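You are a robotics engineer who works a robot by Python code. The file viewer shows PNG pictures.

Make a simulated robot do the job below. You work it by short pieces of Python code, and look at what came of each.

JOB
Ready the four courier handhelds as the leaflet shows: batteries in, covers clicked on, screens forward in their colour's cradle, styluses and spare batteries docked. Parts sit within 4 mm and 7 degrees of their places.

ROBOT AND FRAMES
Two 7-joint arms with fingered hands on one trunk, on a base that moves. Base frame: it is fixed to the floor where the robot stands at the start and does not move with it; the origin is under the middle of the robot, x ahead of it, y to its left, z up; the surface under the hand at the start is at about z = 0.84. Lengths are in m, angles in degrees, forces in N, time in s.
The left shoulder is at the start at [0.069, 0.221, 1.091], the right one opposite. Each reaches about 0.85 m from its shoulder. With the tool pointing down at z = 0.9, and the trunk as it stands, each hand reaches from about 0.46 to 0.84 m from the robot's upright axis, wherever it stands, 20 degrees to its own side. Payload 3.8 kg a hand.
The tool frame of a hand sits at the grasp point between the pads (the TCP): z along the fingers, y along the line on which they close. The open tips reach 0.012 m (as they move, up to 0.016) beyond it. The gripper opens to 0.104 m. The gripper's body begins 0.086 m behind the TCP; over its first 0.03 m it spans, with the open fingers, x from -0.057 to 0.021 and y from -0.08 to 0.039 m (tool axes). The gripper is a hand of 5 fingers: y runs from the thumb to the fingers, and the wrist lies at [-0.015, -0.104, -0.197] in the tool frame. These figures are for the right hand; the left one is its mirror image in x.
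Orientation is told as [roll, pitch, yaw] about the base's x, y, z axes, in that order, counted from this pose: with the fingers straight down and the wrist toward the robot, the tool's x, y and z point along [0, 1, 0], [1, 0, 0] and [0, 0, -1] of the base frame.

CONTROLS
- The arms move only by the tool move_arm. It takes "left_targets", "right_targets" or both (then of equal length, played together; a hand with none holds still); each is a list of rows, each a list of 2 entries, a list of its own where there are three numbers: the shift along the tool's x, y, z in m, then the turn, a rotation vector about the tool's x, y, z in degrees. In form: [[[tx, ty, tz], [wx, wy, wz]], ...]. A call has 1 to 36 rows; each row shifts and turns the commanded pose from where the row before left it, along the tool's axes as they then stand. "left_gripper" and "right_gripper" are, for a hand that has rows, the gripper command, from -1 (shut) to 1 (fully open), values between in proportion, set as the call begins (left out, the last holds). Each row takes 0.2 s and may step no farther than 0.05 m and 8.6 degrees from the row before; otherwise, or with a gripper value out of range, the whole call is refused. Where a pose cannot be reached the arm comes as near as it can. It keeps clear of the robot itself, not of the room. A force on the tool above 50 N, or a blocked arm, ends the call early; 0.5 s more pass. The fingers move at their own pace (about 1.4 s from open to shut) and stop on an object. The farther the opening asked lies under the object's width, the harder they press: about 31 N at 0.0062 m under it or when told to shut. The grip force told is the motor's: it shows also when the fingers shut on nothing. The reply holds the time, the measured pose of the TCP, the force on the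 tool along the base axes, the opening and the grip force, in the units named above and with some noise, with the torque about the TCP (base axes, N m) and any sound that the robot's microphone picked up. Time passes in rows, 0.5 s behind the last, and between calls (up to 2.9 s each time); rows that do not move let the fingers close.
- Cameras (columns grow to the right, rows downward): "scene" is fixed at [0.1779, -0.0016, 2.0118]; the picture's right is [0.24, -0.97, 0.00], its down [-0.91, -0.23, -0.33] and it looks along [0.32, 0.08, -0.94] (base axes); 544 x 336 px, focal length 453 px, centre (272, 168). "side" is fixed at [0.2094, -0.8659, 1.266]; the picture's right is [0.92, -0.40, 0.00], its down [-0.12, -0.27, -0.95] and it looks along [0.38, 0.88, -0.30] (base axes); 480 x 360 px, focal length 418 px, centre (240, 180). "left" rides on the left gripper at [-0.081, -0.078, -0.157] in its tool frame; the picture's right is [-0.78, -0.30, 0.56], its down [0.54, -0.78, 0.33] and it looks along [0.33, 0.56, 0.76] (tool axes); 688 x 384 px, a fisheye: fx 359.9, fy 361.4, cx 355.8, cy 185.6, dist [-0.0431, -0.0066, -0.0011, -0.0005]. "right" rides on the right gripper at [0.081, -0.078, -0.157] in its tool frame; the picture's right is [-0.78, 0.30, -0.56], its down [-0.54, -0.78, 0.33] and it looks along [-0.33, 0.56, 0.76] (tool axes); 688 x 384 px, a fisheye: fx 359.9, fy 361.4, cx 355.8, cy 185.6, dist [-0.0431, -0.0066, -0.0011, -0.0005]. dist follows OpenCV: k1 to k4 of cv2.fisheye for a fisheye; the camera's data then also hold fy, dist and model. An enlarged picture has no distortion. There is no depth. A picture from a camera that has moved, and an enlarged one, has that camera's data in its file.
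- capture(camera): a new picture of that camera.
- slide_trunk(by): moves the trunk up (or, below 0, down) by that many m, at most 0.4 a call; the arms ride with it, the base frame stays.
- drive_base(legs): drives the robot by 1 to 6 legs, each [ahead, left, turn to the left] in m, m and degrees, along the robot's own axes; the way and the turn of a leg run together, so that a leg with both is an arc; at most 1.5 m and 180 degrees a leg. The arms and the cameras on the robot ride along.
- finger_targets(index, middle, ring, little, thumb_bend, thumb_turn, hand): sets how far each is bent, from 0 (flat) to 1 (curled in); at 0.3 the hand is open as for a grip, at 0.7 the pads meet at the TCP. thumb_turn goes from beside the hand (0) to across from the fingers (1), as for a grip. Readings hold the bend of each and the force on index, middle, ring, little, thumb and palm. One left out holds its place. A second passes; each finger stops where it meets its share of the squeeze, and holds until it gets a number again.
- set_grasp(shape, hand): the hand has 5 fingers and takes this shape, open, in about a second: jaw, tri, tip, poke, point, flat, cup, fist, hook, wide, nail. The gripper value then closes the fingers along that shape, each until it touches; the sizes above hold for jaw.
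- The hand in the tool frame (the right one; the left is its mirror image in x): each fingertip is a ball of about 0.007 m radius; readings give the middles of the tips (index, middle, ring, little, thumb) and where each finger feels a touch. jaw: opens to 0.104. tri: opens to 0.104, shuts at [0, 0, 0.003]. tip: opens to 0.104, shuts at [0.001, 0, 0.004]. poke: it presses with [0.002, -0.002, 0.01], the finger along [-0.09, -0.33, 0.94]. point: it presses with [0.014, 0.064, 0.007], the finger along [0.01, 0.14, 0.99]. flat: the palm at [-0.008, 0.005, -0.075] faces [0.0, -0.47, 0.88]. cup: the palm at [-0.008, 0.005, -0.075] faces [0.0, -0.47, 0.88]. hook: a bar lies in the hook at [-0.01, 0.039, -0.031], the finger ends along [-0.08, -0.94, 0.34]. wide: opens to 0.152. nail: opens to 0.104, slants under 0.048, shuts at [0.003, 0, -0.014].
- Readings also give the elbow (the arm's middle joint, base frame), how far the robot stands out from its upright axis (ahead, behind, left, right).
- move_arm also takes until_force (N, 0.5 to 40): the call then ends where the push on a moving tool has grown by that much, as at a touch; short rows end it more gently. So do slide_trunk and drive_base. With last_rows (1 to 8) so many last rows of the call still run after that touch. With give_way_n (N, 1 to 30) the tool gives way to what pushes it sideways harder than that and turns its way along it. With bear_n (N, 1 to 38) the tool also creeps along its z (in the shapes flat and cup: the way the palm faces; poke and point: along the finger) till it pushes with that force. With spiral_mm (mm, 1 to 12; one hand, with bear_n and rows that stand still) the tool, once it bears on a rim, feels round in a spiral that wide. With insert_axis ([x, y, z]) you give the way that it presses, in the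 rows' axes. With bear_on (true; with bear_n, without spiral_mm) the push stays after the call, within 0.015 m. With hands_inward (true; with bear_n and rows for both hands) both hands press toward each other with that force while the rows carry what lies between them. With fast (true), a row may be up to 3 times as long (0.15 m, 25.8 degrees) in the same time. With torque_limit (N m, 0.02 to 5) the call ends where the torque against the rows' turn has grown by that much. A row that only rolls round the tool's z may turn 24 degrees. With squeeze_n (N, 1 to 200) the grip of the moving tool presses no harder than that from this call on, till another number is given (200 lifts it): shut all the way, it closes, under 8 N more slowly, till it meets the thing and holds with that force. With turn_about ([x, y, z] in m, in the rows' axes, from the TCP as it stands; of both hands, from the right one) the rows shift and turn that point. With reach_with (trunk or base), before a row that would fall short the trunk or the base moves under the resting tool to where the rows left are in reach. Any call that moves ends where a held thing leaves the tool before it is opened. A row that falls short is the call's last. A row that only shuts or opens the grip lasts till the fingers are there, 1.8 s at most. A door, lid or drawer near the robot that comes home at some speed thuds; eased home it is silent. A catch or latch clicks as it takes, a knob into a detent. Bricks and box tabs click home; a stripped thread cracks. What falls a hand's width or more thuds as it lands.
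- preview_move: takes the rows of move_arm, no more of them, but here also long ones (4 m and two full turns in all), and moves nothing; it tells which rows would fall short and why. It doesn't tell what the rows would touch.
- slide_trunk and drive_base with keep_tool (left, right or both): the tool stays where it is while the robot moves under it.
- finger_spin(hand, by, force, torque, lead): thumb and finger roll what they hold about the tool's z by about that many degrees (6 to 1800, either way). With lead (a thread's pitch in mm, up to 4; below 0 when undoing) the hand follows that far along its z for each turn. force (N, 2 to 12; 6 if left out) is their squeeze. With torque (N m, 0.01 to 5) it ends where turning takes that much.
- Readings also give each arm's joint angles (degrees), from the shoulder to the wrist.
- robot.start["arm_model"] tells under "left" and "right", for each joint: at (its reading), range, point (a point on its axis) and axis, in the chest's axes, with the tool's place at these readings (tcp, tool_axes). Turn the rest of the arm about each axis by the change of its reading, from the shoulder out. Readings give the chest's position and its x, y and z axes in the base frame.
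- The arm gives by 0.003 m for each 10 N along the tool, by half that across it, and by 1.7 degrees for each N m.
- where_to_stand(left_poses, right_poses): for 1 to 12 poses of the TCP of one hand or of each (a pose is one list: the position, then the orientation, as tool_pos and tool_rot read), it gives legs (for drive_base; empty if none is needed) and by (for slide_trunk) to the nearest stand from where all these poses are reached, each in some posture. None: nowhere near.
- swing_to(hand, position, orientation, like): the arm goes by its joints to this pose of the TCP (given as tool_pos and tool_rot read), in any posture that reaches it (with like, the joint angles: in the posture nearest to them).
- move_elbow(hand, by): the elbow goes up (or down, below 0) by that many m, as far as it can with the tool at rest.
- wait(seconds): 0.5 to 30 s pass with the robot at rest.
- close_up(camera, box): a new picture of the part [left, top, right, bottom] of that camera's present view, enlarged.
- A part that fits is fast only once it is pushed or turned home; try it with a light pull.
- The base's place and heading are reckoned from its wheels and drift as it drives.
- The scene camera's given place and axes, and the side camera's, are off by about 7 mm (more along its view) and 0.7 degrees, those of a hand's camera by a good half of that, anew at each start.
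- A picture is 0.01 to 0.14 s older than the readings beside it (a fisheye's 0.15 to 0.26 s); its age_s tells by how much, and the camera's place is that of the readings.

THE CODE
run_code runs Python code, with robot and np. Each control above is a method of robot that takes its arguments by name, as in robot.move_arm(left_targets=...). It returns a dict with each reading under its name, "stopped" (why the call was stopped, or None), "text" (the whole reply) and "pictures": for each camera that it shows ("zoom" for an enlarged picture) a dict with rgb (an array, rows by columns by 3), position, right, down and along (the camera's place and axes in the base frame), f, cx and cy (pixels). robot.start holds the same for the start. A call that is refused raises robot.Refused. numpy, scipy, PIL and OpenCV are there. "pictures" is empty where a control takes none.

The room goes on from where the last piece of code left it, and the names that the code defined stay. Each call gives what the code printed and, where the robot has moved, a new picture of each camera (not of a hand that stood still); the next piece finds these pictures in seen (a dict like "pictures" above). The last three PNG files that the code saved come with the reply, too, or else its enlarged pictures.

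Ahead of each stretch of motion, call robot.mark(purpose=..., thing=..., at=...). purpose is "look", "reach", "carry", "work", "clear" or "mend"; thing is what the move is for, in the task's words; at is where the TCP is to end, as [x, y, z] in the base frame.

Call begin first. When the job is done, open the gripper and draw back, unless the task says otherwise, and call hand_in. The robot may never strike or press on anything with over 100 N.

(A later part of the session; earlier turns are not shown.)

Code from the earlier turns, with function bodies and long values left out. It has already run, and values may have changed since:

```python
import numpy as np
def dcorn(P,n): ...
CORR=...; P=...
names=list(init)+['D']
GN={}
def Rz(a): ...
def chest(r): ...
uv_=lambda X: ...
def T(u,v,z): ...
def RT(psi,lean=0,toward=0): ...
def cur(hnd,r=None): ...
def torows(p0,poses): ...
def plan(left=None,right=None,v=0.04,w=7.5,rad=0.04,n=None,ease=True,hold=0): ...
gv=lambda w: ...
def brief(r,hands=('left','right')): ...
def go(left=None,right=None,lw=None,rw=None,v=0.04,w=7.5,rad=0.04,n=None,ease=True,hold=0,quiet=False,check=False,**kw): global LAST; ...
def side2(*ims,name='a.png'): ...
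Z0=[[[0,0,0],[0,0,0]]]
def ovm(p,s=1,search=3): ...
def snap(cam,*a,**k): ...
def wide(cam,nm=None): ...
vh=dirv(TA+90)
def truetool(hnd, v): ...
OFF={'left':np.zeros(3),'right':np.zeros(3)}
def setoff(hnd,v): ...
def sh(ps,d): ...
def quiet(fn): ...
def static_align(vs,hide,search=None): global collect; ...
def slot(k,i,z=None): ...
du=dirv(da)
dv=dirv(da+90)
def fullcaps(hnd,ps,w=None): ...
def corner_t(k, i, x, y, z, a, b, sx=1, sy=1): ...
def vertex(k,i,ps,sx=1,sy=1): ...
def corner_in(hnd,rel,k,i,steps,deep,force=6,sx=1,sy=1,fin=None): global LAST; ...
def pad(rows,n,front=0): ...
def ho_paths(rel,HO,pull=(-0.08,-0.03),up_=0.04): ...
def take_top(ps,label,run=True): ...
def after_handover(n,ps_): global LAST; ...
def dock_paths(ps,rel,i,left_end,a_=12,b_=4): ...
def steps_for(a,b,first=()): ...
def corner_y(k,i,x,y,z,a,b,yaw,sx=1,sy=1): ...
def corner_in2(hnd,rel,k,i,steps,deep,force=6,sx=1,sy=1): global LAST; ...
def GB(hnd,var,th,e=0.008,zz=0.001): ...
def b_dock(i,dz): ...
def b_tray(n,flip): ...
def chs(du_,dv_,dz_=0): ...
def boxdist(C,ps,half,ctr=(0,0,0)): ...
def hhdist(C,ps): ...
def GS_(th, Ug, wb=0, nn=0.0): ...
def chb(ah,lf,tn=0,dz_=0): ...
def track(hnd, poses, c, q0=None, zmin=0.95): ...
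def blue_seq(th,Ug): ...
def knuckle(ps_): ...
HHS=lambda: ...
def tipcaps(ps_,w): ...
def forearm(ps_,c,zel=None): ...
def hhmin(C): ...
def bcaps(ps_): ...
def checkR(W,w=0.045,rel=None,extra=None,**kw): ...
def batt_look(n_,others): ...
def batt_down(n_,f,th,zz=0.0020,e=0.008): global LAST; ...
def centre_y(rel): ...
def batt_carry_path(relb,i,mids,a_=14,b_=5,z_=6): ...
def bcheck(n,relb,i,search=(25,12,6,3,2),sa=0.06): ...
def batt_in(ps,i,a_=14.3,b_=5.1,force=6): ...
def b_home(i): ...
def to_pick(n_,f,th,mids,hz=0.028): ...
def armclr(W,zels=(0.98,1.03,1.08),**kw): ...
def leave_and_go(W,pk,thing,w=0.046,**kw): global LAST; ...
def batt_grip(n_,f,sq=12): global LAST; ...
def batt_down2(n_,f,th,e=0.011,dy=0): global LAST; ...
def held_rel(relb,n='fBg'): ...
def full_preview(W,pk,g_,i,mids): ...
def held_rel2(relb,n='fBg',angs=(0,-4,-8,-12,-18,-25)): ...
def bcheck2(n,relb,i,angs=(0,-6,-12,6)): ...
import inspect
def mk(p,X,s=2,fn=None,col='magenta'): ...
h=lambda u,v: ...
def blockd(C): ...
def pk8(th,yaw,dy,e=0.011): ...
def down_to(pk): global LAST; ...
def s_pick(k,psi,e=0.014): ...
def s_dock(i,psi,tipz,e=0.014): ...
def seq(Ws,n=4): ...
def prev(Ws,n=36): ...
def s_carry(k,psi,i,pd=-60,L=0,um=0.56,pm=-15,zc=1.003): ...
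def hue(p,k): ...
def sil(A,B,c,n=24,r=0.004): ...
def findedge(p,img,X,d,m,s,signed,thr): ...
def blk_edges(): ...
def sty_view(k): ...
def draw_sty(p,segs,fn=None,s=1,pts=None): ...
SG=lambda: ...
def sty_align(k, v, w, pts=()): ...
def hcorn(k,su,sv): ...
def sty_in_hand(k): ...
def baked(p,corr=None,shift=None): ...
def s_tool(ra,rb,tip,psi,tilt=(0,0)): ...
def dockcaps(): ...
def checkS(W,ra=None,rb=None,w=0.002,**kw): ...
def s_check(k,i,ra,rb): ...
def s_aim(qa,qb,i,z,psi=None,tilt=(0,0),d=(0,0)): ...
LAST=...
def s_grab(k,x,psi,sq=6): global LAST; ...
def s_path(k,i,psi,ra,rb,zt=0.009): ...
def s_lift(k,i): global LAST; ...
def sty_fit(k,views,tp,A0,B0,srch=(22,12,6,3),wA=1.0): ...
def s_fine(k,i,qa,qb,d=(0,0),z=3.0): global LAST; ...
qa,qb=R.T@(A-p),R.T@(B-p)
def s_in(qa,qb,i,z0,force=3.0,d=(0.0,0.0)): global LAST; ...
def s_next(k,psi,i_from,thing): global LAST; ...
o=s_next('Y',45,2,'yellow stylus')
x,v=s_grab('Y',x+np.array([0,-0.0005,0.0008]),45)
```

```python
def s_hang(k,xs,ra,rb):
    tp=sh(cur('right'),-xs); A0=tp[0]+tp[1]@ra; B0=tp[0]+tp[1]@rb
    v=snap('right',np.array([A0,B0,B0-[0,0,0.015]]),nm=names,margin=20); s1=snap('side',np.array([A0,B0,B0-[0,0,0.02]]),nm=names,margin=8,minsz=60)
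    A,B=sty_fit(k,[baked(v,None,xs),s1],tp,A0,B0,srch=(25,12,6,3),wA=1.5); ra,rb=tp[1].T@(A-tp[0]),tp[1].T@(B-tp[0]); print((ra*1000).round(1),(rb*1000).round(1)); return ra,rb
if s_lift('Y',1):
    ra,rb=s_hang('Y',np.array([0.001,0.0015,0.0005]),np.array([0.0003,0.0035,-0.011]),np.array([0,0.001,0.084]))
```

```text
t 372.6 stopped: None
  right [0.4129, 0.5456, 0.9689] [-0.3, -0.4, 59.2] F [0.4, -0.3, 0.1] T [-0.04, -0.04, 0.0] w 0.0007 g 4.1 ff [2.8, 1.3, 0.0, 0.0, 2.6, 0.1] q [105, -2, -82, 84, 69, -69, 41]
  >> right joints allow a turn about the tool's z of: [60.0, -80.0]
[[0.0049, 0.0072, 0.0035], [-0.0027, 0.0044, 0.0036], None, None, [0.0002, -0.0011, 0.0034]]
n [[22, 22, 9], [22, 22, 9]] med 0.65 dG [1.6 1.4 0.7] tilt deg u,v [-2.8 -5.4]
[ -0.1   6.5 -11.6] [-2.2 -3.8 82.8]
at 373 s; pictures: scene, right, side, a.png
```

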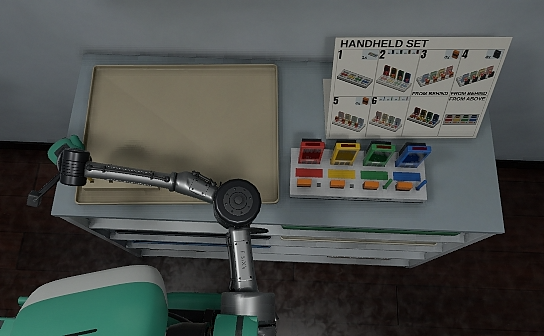

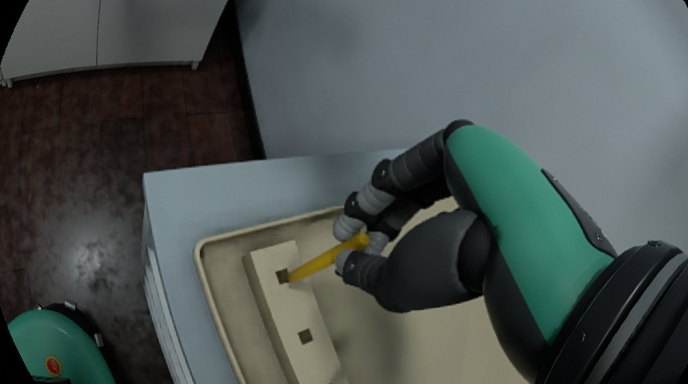

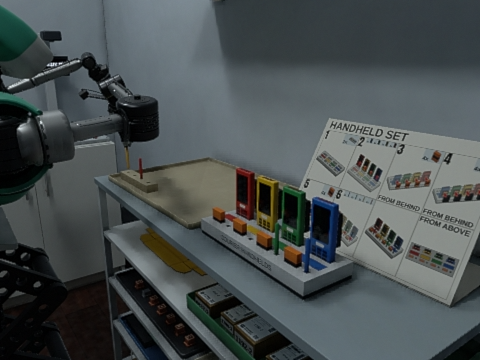

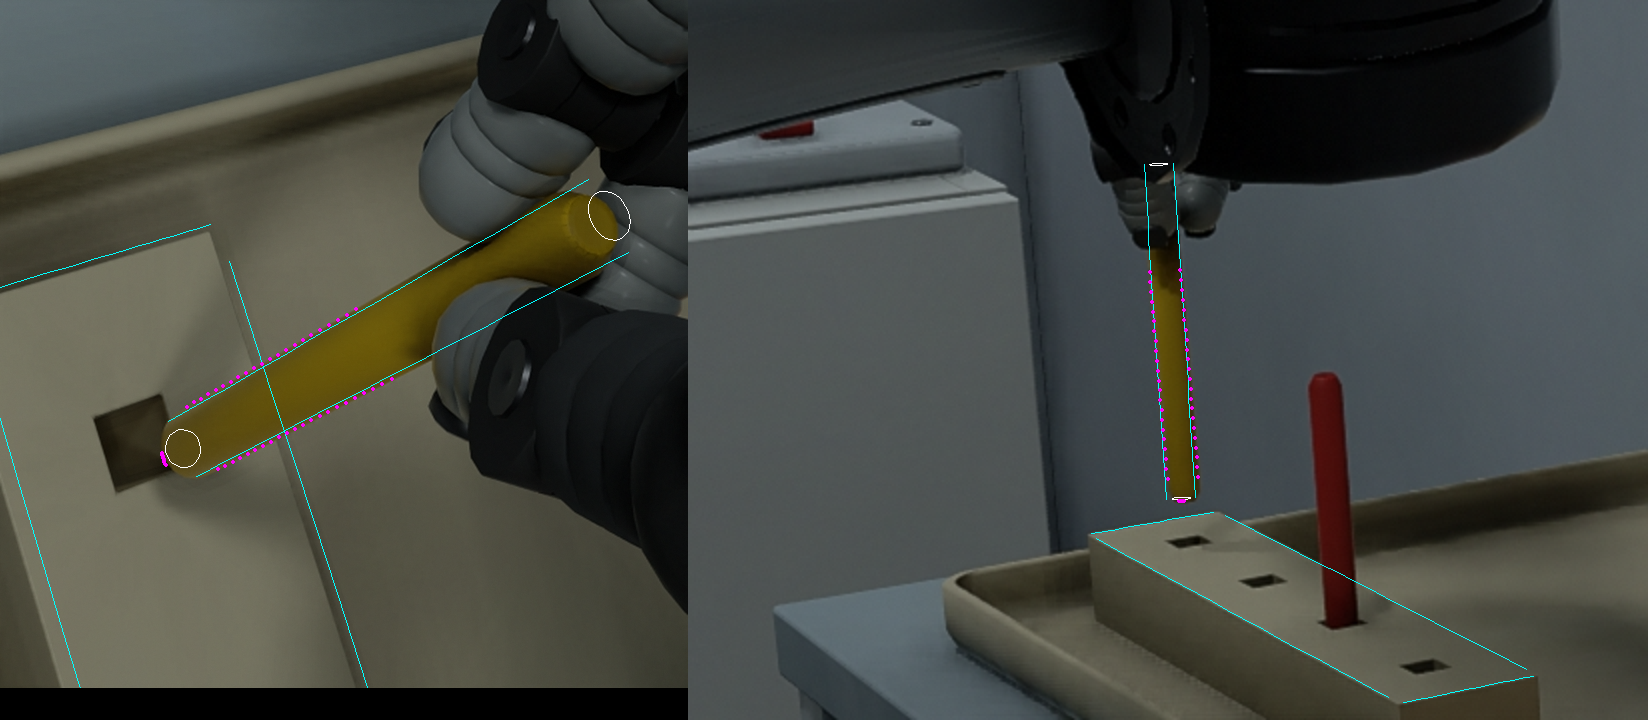

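```python
ra=np.array([0,0.005,-0.009]); rb=np.array([-0.0015,-0.0035,0.0856])
W=s_path('Y',1,45,ra,rb,zt=0.010); W[0]=(T(0.58,0.385,0.98),RT(43)); W[1]=(T(0.59,0.28,0.985),RT(34))
def s_check(k,i,ra,rb,srch=(14,8,5,3)):
    p,R=cur('right'); A=p+R@ra; B=p+R@rb; X=np.vstack([B,A+0.3*(B-A),dcorn(P,'s%d'%i),dcorn(P,'b%d'%i),dcorn(P,'p%d'%i)])
    w=wide('right',names); quiet(lambda:static_align([w],[]))
    v=snap('right',X,nm=names,margin=10); quiet(lambda:static_align([w,v],[])); setoff('right',v); tp=truetool('right',v); ovm(v).save('b.png')
    s1=snap('side',np.vstack([A+0.05*(B-A),B,dcorn(P,'s%d'%i)]),nm=names,margin=6,minsz=60); vb=baked(v,{'right':CORR['right']+GN[v['grp']]})
    A,B=sty_fit(k,[vb,s1],tp,tp[0]+tp[1]@ra,tp[0]+tp[1]@rb,srch=srch,wA=0.6); e=B-slot('s',i); print('tip from hole u,v,z mm',(np.array([e@du,e@dv,e[2]])*1000).round(1))
    return R.T@(A-p),R.T@(B-p),(vb,s1)
if checkS(W,ra,rb,rad=0.03,v=0.04):
    r=go(right=W,v=0.04,rad=0.03,hold=4); print(r.get('right_touch'),r['right_fingertips'])
    qa,qb,vv=s_check('Y',1,ra,rb)
```

```text
hand-hh [448, 435, 408, 378, 347, 319, 292, 265, 230, 192, 155, 121, 89, 63, 34, 29, 34, 39, 39, 37, 32, 31, 31]
arm-hh [180, 175, 163, 149, 142, 143, 152, 167, 186, 192, 200, 207, 209, 213, 217, 222, 227, 228, 227, 219, 203, 189, 182]
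margin [20, 22, 25, 31, 38, 38, 37, 36, 32, 28, 26, 24, 24, 23, 22, 21, 21, 20, 22, 24, 24, 21, 19]
sty [83, 72, 57, 43, 47, 68, 93, 125, 160, 197, 235, 274, 313, 341, 365, 390, 414, 434, 460, 476, 471, 466, 463]
docked [471, 461, 440, 414, 387, 361, 333, 299, 264, 225, 186, 148, 110, 72, 37, 12, 15, 19, 13, 18, 14, 14, 14]
tipz [2, 5, 11, 15, 16, 18, 20, 21, 23, 26, 31, 35, 40, 43, 45, 46, 47, 47, 47, 42, 29, 17, 11]
22 every row is in reach
t 377.9 stopped: None
  right [0.553, -0.1231, 0.9794] [0.5, -5.0, -42.1] F [-0.4, -0.7, 0.4] T [-0.01, 0.04, -0.02] w 0.0 g 4.4 ff [3.0, 2.0, 0.1, 0.0, 3.3, 0.0] q [97, 89, -72, 120, 55, -95, 78]
  >> right joints allow a turn about the tool's z of: [30.0, -220.0]
[[0.0042, 0.007, 0.0037], [-0.004, 0.0052, 0.0029], None, None, [0.0008, 0.0009, 0.0035]] [[0.0088, 0.0104, 0.0046], [-0.0091, 0.0046, 0.0025], [-0.0249, -0.005, -0.0629], [-0.0368, -0.0052, -0.0689], [0.0005, -0.005, 0.0019]]
right offset mm [ 2.3 -1.4 -0.9] deg [ 0.25 -0.43  0.16]
n [[22, 22, 9], [17, 22, 9]] med 0.56 dG [ 1.5 -0.2  2.5] tilt deg u,v [-5.3 -0.6]
tip from hole u,v,z mm [-7.7 -2.2 14.2]
at 378 s; pictures: scene, right, side, b.png, a.png
```

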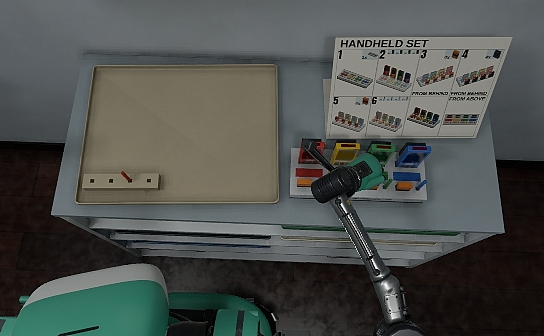

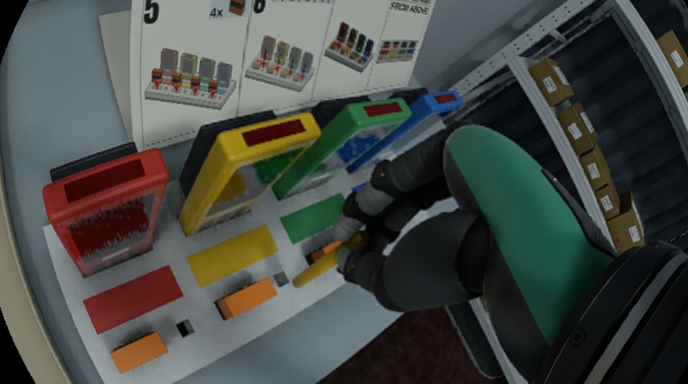

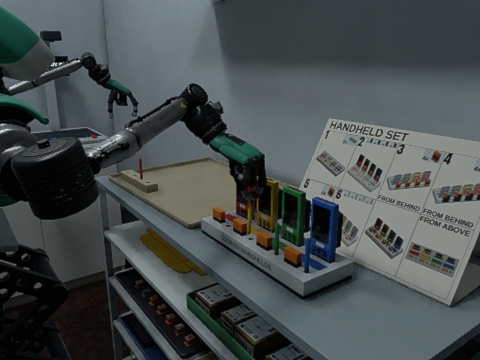

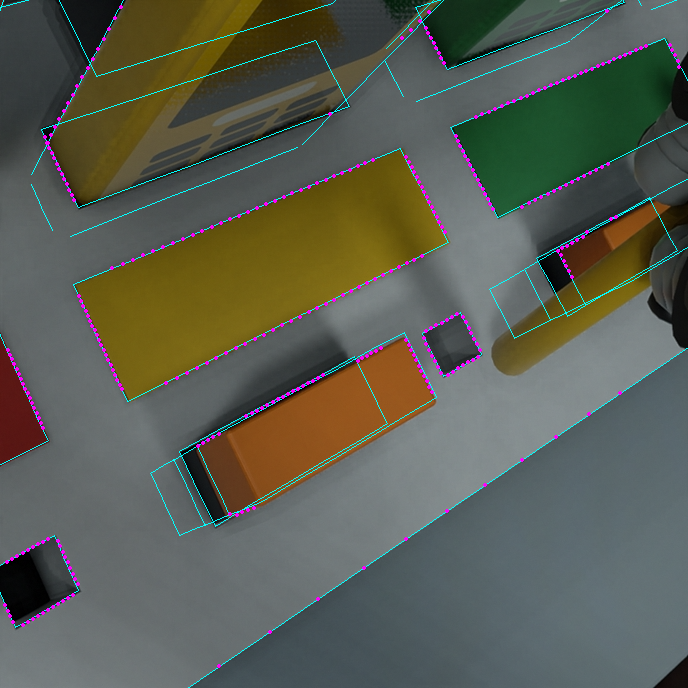

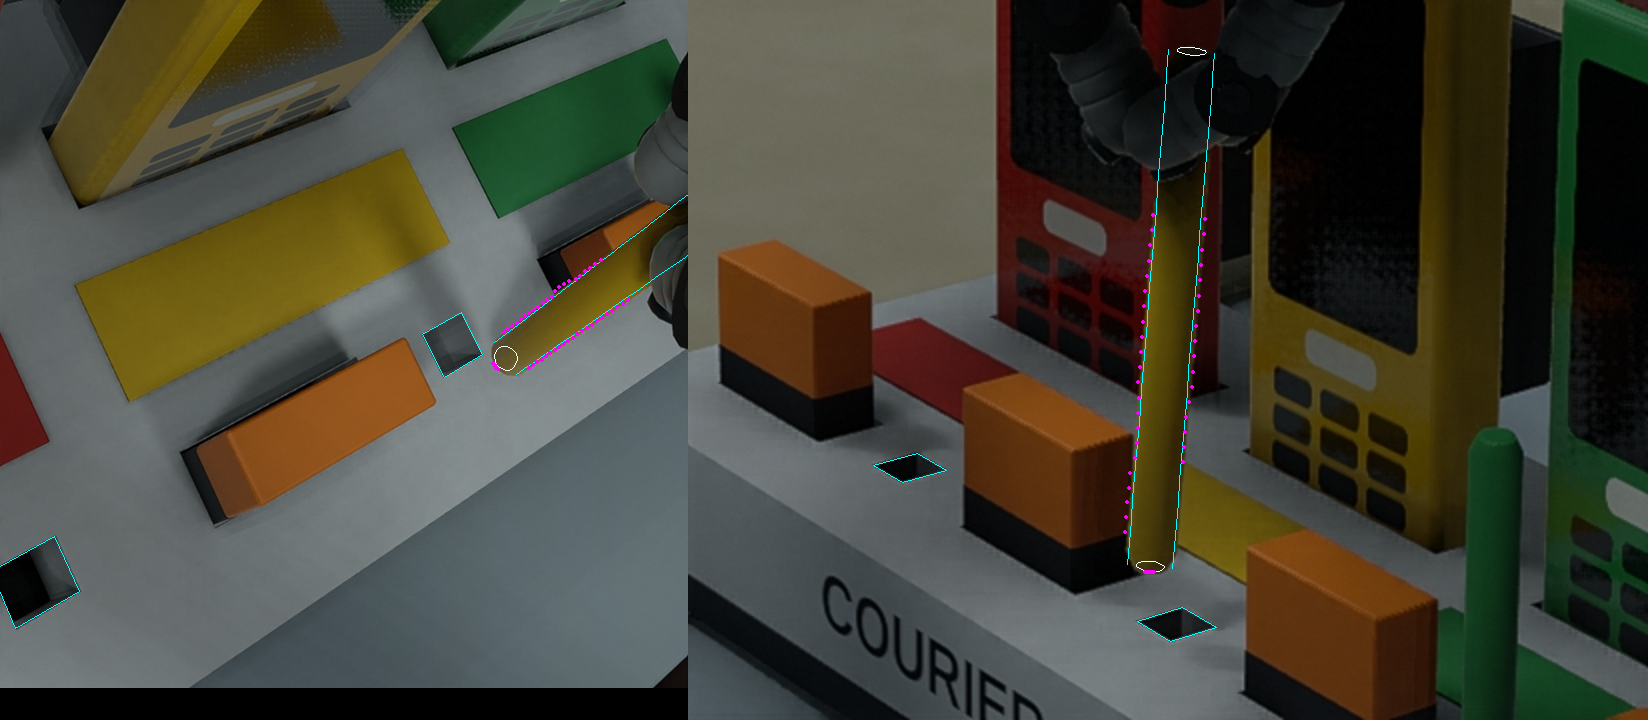

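```python
t2=s_aim(qa,qb,1,-28); print(forearm(t2,chest(LAST),1.09)[1],forearm(s_aim(qa,qb,1,3),chest(LAST),1.09)[1],1000*hhmin(fullcaps('right',sh(t2,OFF['right']),0.02)))
qa,qb,vv=s_fine('Y',1,qa,qb,d=(1.0,0),z=4.0)
```

```text
18.903964910419447 19.736734898184423 28.68359080602356
t 378.8 stopped: None
  right [0.5547, -0.1203, 0.9704] [5.2, -7.6, -42.6] F [0.6, -0.5, 0.2] T [0.02, -0.01, -0.01] w 0.0 g 4.5 ff [3.0, 2.0, 0.0, 0.0, 3.0, 0.0] q [95, 93, -73, 124, 52, -88, 84]
  >> right joints allow a turn about the tool's z of: [40.0, -230.0]
[[0.005, 0.0082, 0.0041], [-0.0034, 0.0052, 0.0025], None, None, [-0.0001, 0.0018, 0.0031]]
right offset mm [ 1.4 -2.1 -1.8] deg [ 0.07 -0.49  0.03]
n [[22, 22, 9], [20, 22, 9]] med 0.56 dG [ 0.  -1.  -0.9] tilt deg u,v [0.  0.2]
tip from hole u,v,z mm [ 1.1 -0.2  3.4]
at 379 s; pictures: scene, right, side, b.png, a.png
```

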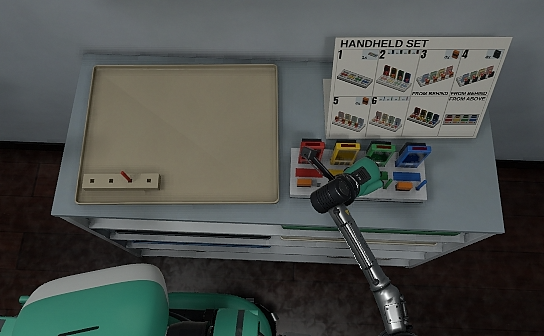

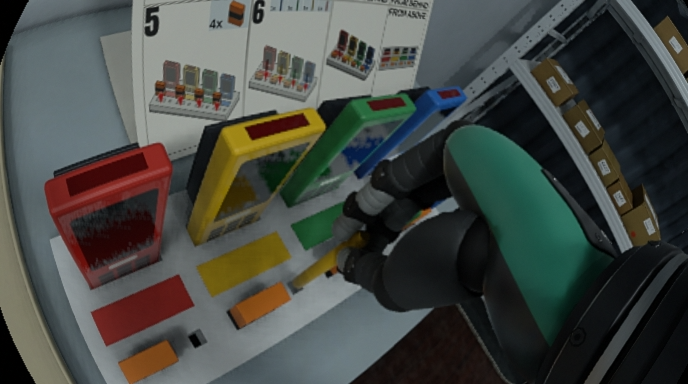

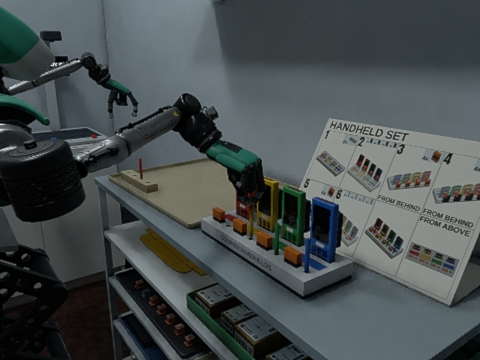

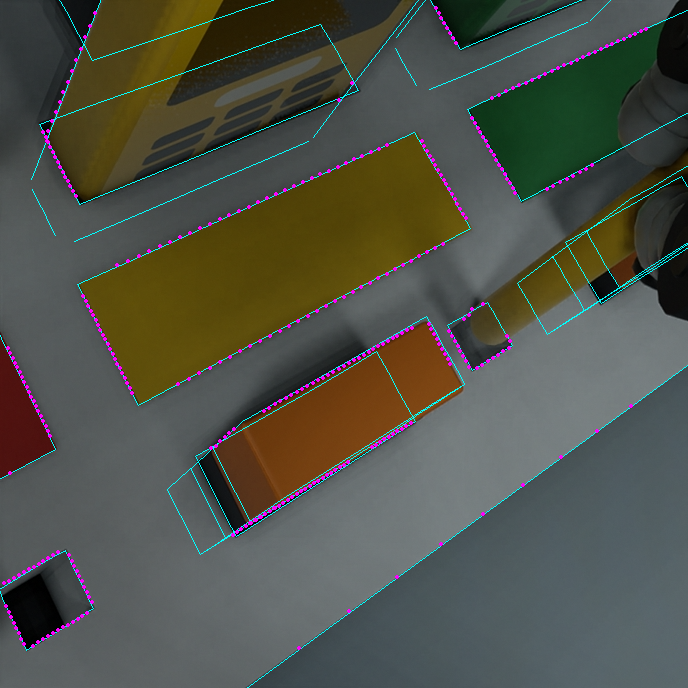

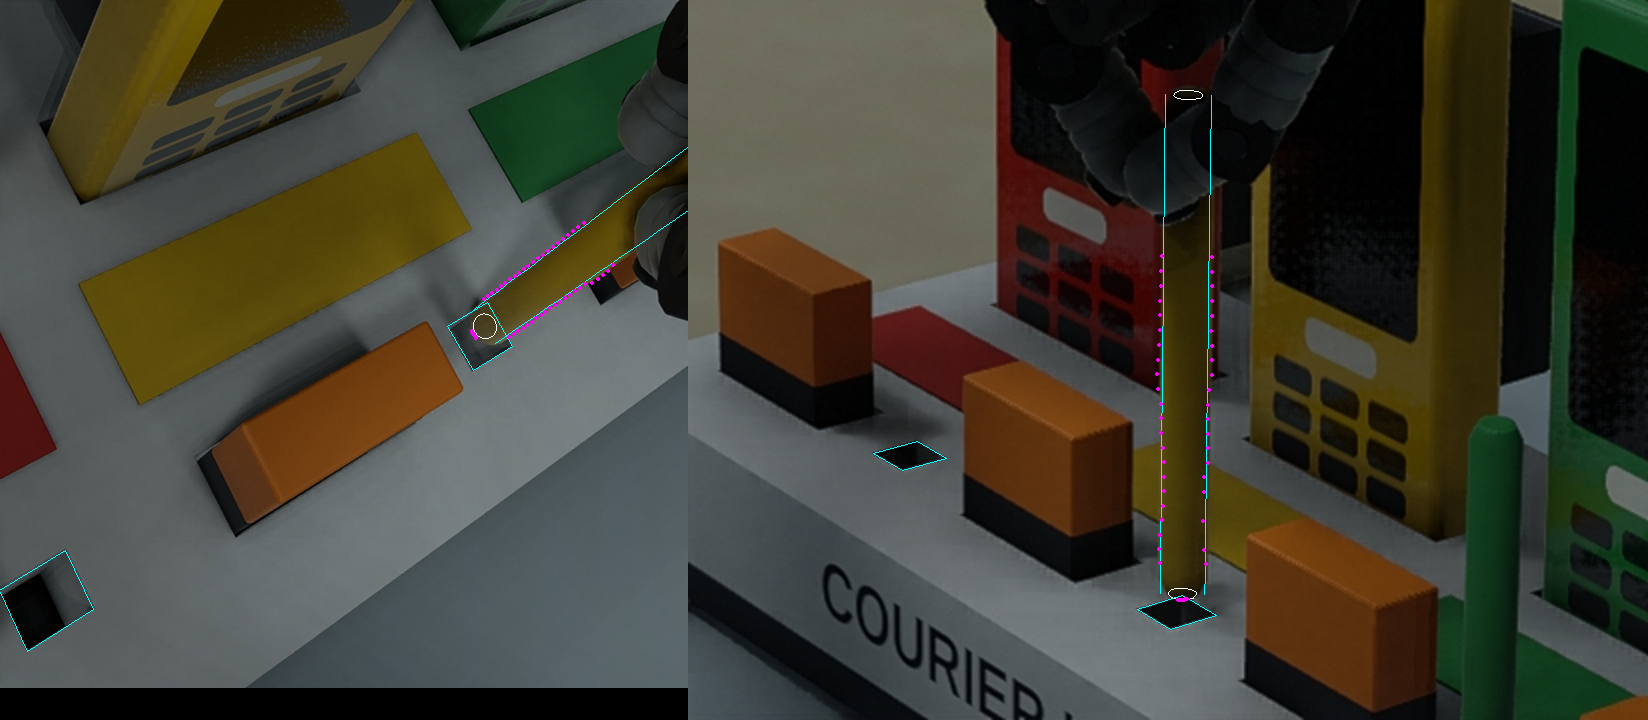

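```python
z=s_in(qa,qb,1,1.5,d=(0.1,0))
```

```text
t 381.1 stopped: None
  right [0.5552, -0.1213, 0.9387] [5.2, -7.6, -42.6] F [0.2, -0.1, 1.8] T [0.04, 0.02, 0.04] w 0.0 g 4.4 ff [3.0, 2.0, 0.0, 0.1, 3.2, 0.0] q [92, 94, -75, 125, 49, -85, 87]
  >> right joints allow a turn about the tool's z of: [100.0, -240.0]
[[0.0054, 0.0086, 0.0037], [-0.0043, 0.0052, 0.0026], None, None, [-0.0002, 0.0004, 0.0023]] [[0.0088, 0.0104, 0.0046], [-0.0091, 0.0046, 0.0025], [-0.0249, -0.005, -0.0629], [-0.0368, -0.0052, -0.0689], [0.0005, -0.005, 0.0019]]
tip [  1.4  -1.2 -28.3]
at 381 s; pictures: scene, right, side, a.png
```

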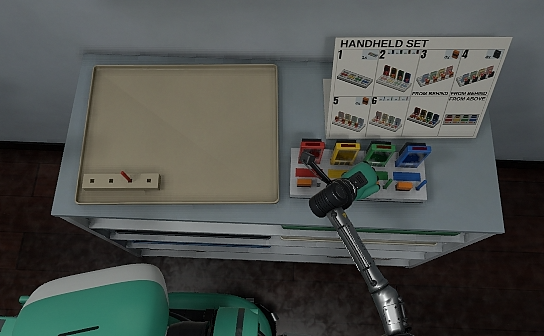

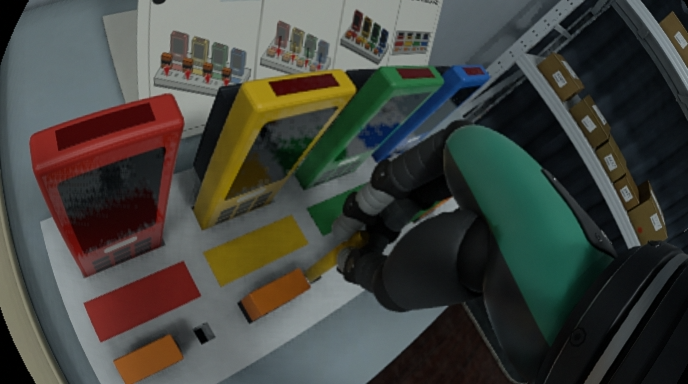

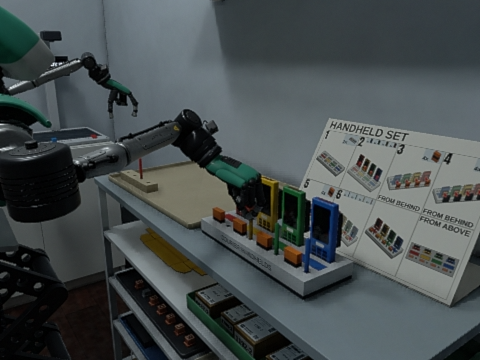

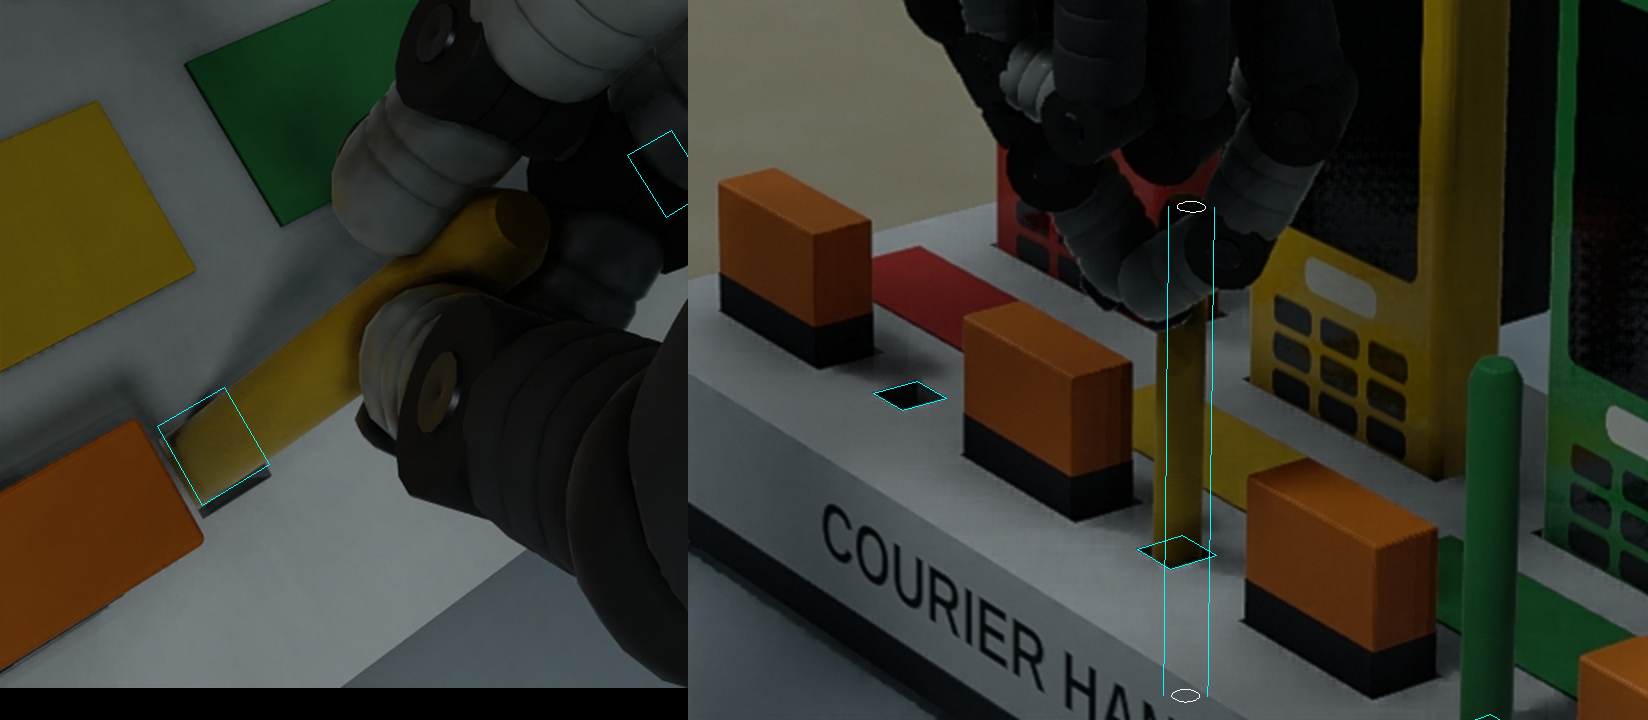

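```python
SD=[3,2,1]
src=inspect.getsource(s_next).replace('gv(0.022)','gv(0.026)').replace('Z0*2+a[:3]','Z0*3+a[:3]'); exec(src)
o=s_next('R',35,1,'red stylus')
if o: x,v=o
```

```text
hand-hh [27, 27, 25, 25, 26, 25, 23, 19, 42, 69, 109, 150, 192, 235, 275, 311, 344, 365, 368]
arm-hh [161, 175, 199, 208, 213, 217, 218, 214, 211, 209, 207, 207, 200, 183, 162, 153, 141, 138, 136]
margin [20, 20, 18, 18, 18, 18, 18, 18, 19, 20, 21, 23, 25, 29, 31, 34, 35, 35, 36]
sty [449, 456, 453, 437, 421, 407, 390, 364, 337, 311, 280, 236, 193, 150, 107, 66, 32, 18, 12]
docked [1, 6, 29, 41, 60, 77, 77, 79, 93, 121, 154, 190, 228, 265, 303, 341, 376, 394, 394]
tipz [0, 0, 0, 0, 0, 0, 0, 0, 0, 0, 0, 0, 0, 0, 0, 0, 0, 0, 0]
18 every row is in reach
t 387.0 stopped: None
  right [0.4352, 0.4479, 0.9561] [-0.3, 0.2, 49.2] F [0.8, 0.0, 0.0] T [-0.02, 0.0, -0.01] w 0.0245 g 0.1 ff [0.0, 0.1, 0.0, 0.1, 0.0, 0.0] q [100, 15, -78, 103, 63, -78, 50]
  >> right joints allow a turn about the tool's z of: [110.0, -130.0]
[[0.0094, 0.0202, 0.0044], [-0.0097, 0.0205, 0.0043], [-0.0249, -0.0071, -0.0565], [-0.0356, -0.0083, -0.0624], [0.0004, -0.0205, 0.0034]]
shift mm [-1.8   1.4   0.57] deg [ 0.1  -0.01 -0.02] med 0.61 155
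top in tool mm [-0.9  1.2 14.4]
at 387 s; pictures: scene, right, side, a.png
```

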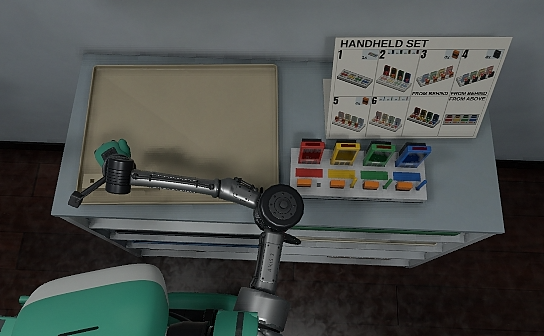

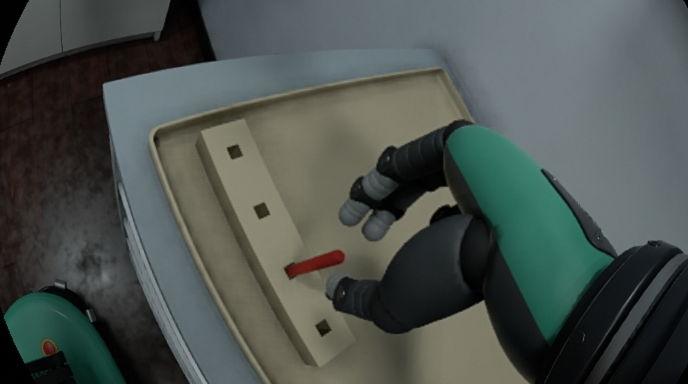

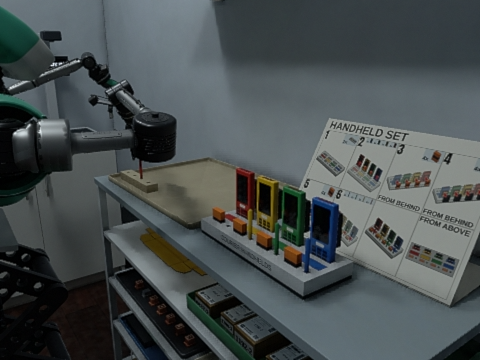

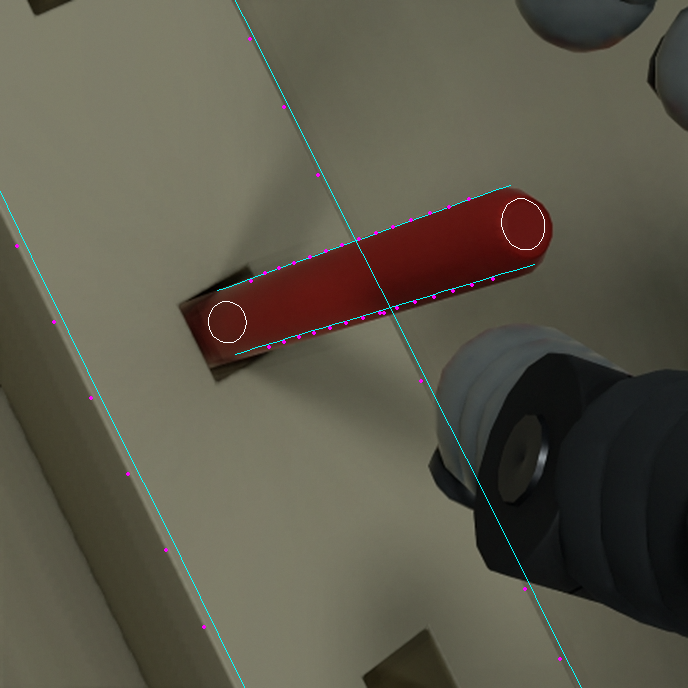

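```python
RX=np.array([-0.0003,-0.0003,0.004]); xs=x.copy()
x,v=s_grab('R',x,35)
ff=LAST['right_finger forces']
if ff[4]>2 and ff[0]>0.6 and ff[1]>0.6:
    if s_lift('R',0): ra,rb=s_hang('R',x,np.array([-0.0003,0.001,-0.0105]),np.array([-0.001,-0.001,0.0845]))
```

```text
t 387.9 stopped: None
  right [0.4372, 0.4485, 0.9316] [0.2, 0.0, 49.2] F [-1.0, 0.5, -0.5] T [-0.01, -0.01, 0.0] w 0.0245 g 0.3 ff [0.0, 0.1, 0.1, 0.0, 0.1, 0.0] q [97, 16, -79, 104, 60, -76, 50]
  >> right joints allow a turn about the tool's z of: [110.0, -130.0]
t 389.2 stopped: None
  right [0.4375, 0.4488, 0.9313] [0.2, 0.0, 49.2] F [-0.1, 0.0, 0.0] T [0.0, 0.01, 0.03] w 0.0003 g 6.7 ff [1.8, 3.1, 0.0, 0.1, 4.1, 0.1] q [97, 16, -79, 104, 60, -76, 50]
  >> right joints allow a turn about the tool's z of: [110.0, -130.0]
[[0.0088, 0.0036, 0.0039], [-0.0082, 0.0085, 0.0041], [-0.0241, -0.0073, -0.0561], [-0.0356, -0.0083, -0.0624], [-0.0002, -0.0081, 0.0028]] [[0.003, 0.0026, 0.0038], [-0.0046, 0.005, 0.0043], None, None, [-0.0006, -0.0022, 0.0028]]
shift mm [-0.79  2.79  1.26] deg [-0.25 -0.03 -0.1 ] med 0.55 141
top in tool mm [  0.3   0.6 -11.1]
t 390.7 stopped: None
  right [0.4367, 0.448, 0.9709] [0.2, 0.0, 49.2] F [0.3, -0.4, -0.7] T [0.04, 0.02, -0.01] w 0.0003 g 4.2 ff [2.6, 4.2, 0.0, 0.0, 3.7, 0.1] q [101, 15, -76, 103, 64, -78, 49]
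  >> right joints allow a turn about the tool's z of: [110.0, -130.0]
[[0.0035, 0.004, 0.0037], [-0.0051, 0.0077, 0.0037], None, None, [-0.0005, 0.0002, 0.003]]
n [[22, 22, 9], [21, 21, 9]] med 1.03 dG [-0.5  1.8  2.4] tilt deg u,v [-0.7 -0.7]
[  1.3   2.  -12.9] [ 0.8  0.3 82.1]
at 391 s; pictures: scene, right, side, a.png
```

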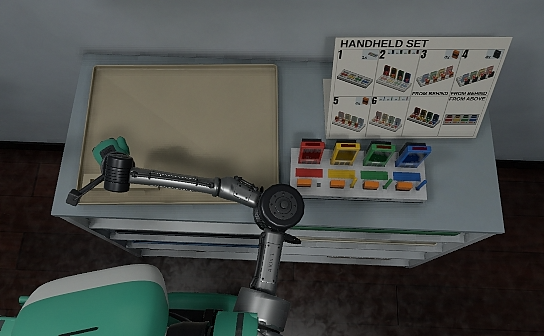

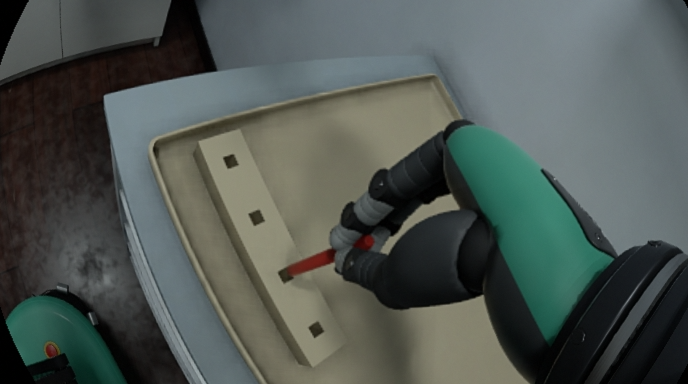

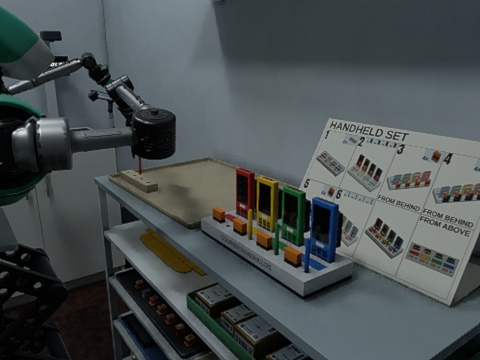

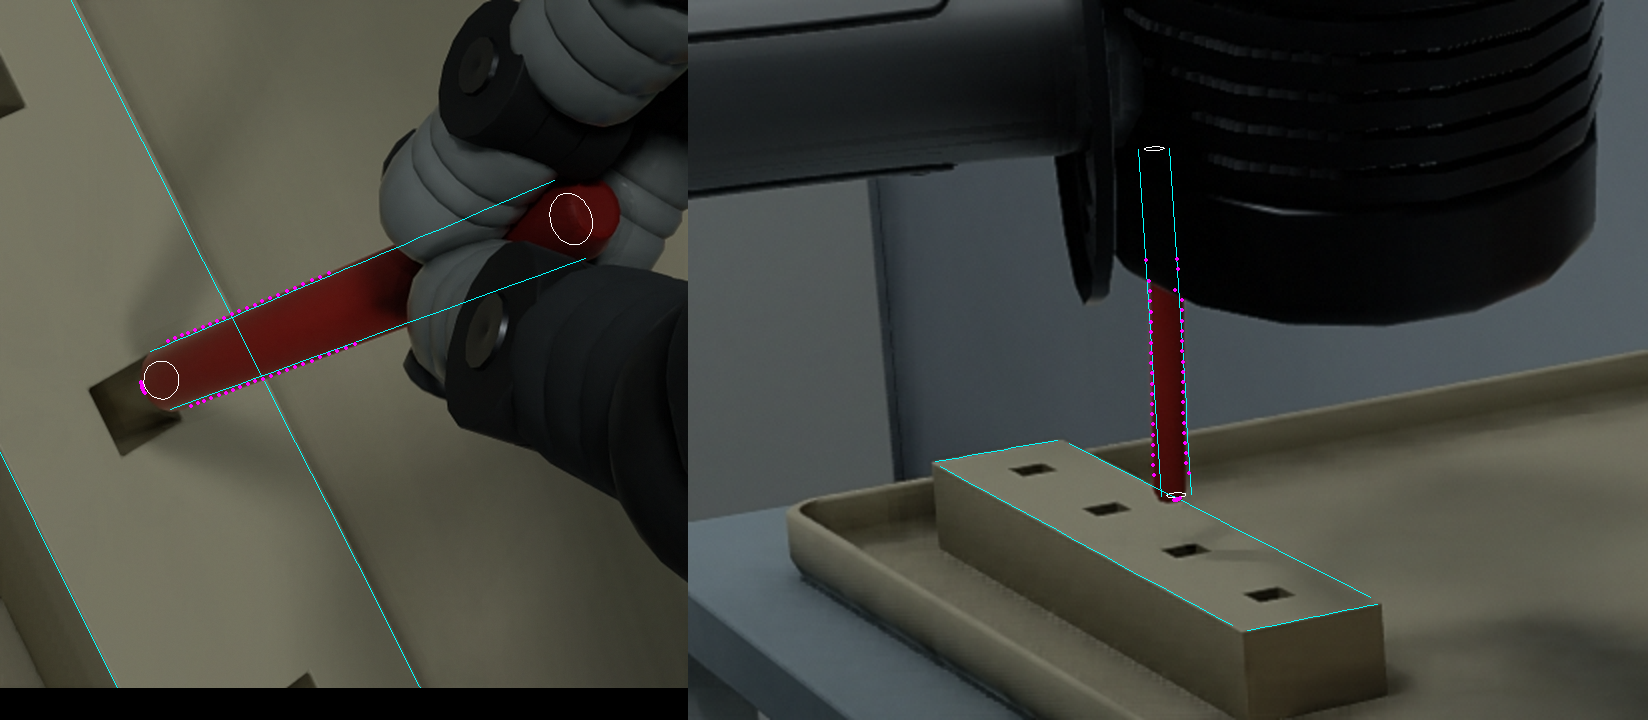

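```python
ra=np.array([-0.001,0.0035,-0.011]); rb=np.array([0.001,-0.003,0.0837])
W=s_path('R',0,35,ra,rb,zt=0.009); W[0]=(T(0.565,0.16,0.992),RT(18)); W[1]=(T(0.545,-0.02,1.01),RT(-10))
if checkS(W,ra,rb,rad=0.03,v=0.04):
    r=go(right=W,v=0.04,rad=0.03,hold=4); print(r.get('right_touch'),r['right_fingertips'])
    qa,qb,vv=s_check('R',0,ra,rb)
```

```text
hand-hh [372, 359, 333, 306, 275, 238, 202, 167, 131, 98, 73, 47, 36, 36, 36, 32, 30, 29, 29]
arm-hh [138, 138, 143, 155, 160, 176, 194, 208, 210, 217, 222, 225, 227, 226, 221, 211, 198, 186, 179]
margin [36, 35, 34, 33, 31, 29, 27, 24, 22, 21, 20, 18, 16, 16, 17, 15, 13, 9, 10]
sty [999, 999, 999, 999, 999, 999, 999, 999, 999, 999, 999, 999, 999, 999, 999, 999, 999, 999, 999]
docked [399, 388, 364, 331, 300, 269, 237, 200, 163, 127, 90, 54, 22, 13, 16, 17, 14, 14, 14]
tipz [6, 8, 13, 17, 22, 26, 30, 34, 38, 42, 45, 46, 47, 47, 45, 37, 27, 16, 10]
18 every row is in reach
t 395.4 stopped: None
  right [0.5383, -0.0391, 0.977] [-1.2, -4.2, -42.1] F [0.5, 0.1, 0.1] T [-0.03, 0.0, 0.04] w 0.0003 g 6.1 ff [4.1, 6.4, 0.1, 0.1, 4.6, 0.1] q [97, 77, -71, 124, 55, -107, 89]
  >> right joints allow a turn about the tool's z of: [10.0, -240.0]
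[[0.004, 0.004, 0.004], [-0.0048, 0.0077, 0.0047], None, None, [0.0003, 0.0009, 0.0031]] [[0.0079, 0.0043, 0.0039], [-0.009, 0.0099, 0.0042], [-0.0246, -0.0041, -0.0663], [-0.037, -0.0064, -0.07], [0.0008, -0.0049, 0.0034]]
right offset mm [ 1.8 -1.5 -1.5] deg [ 0.04 -0.3   0.26]
n [[22, 22, 9], [22, 22, 9]] med 1.18 dG [ 1.6 -2.4  0.9] tilt deg u,v [0.4 1.5]
tip from hole u,v,z mm [ 0.6 -1.4 11.2]
at 395 s; pictures: scene, right, side, b.png, a.png
```

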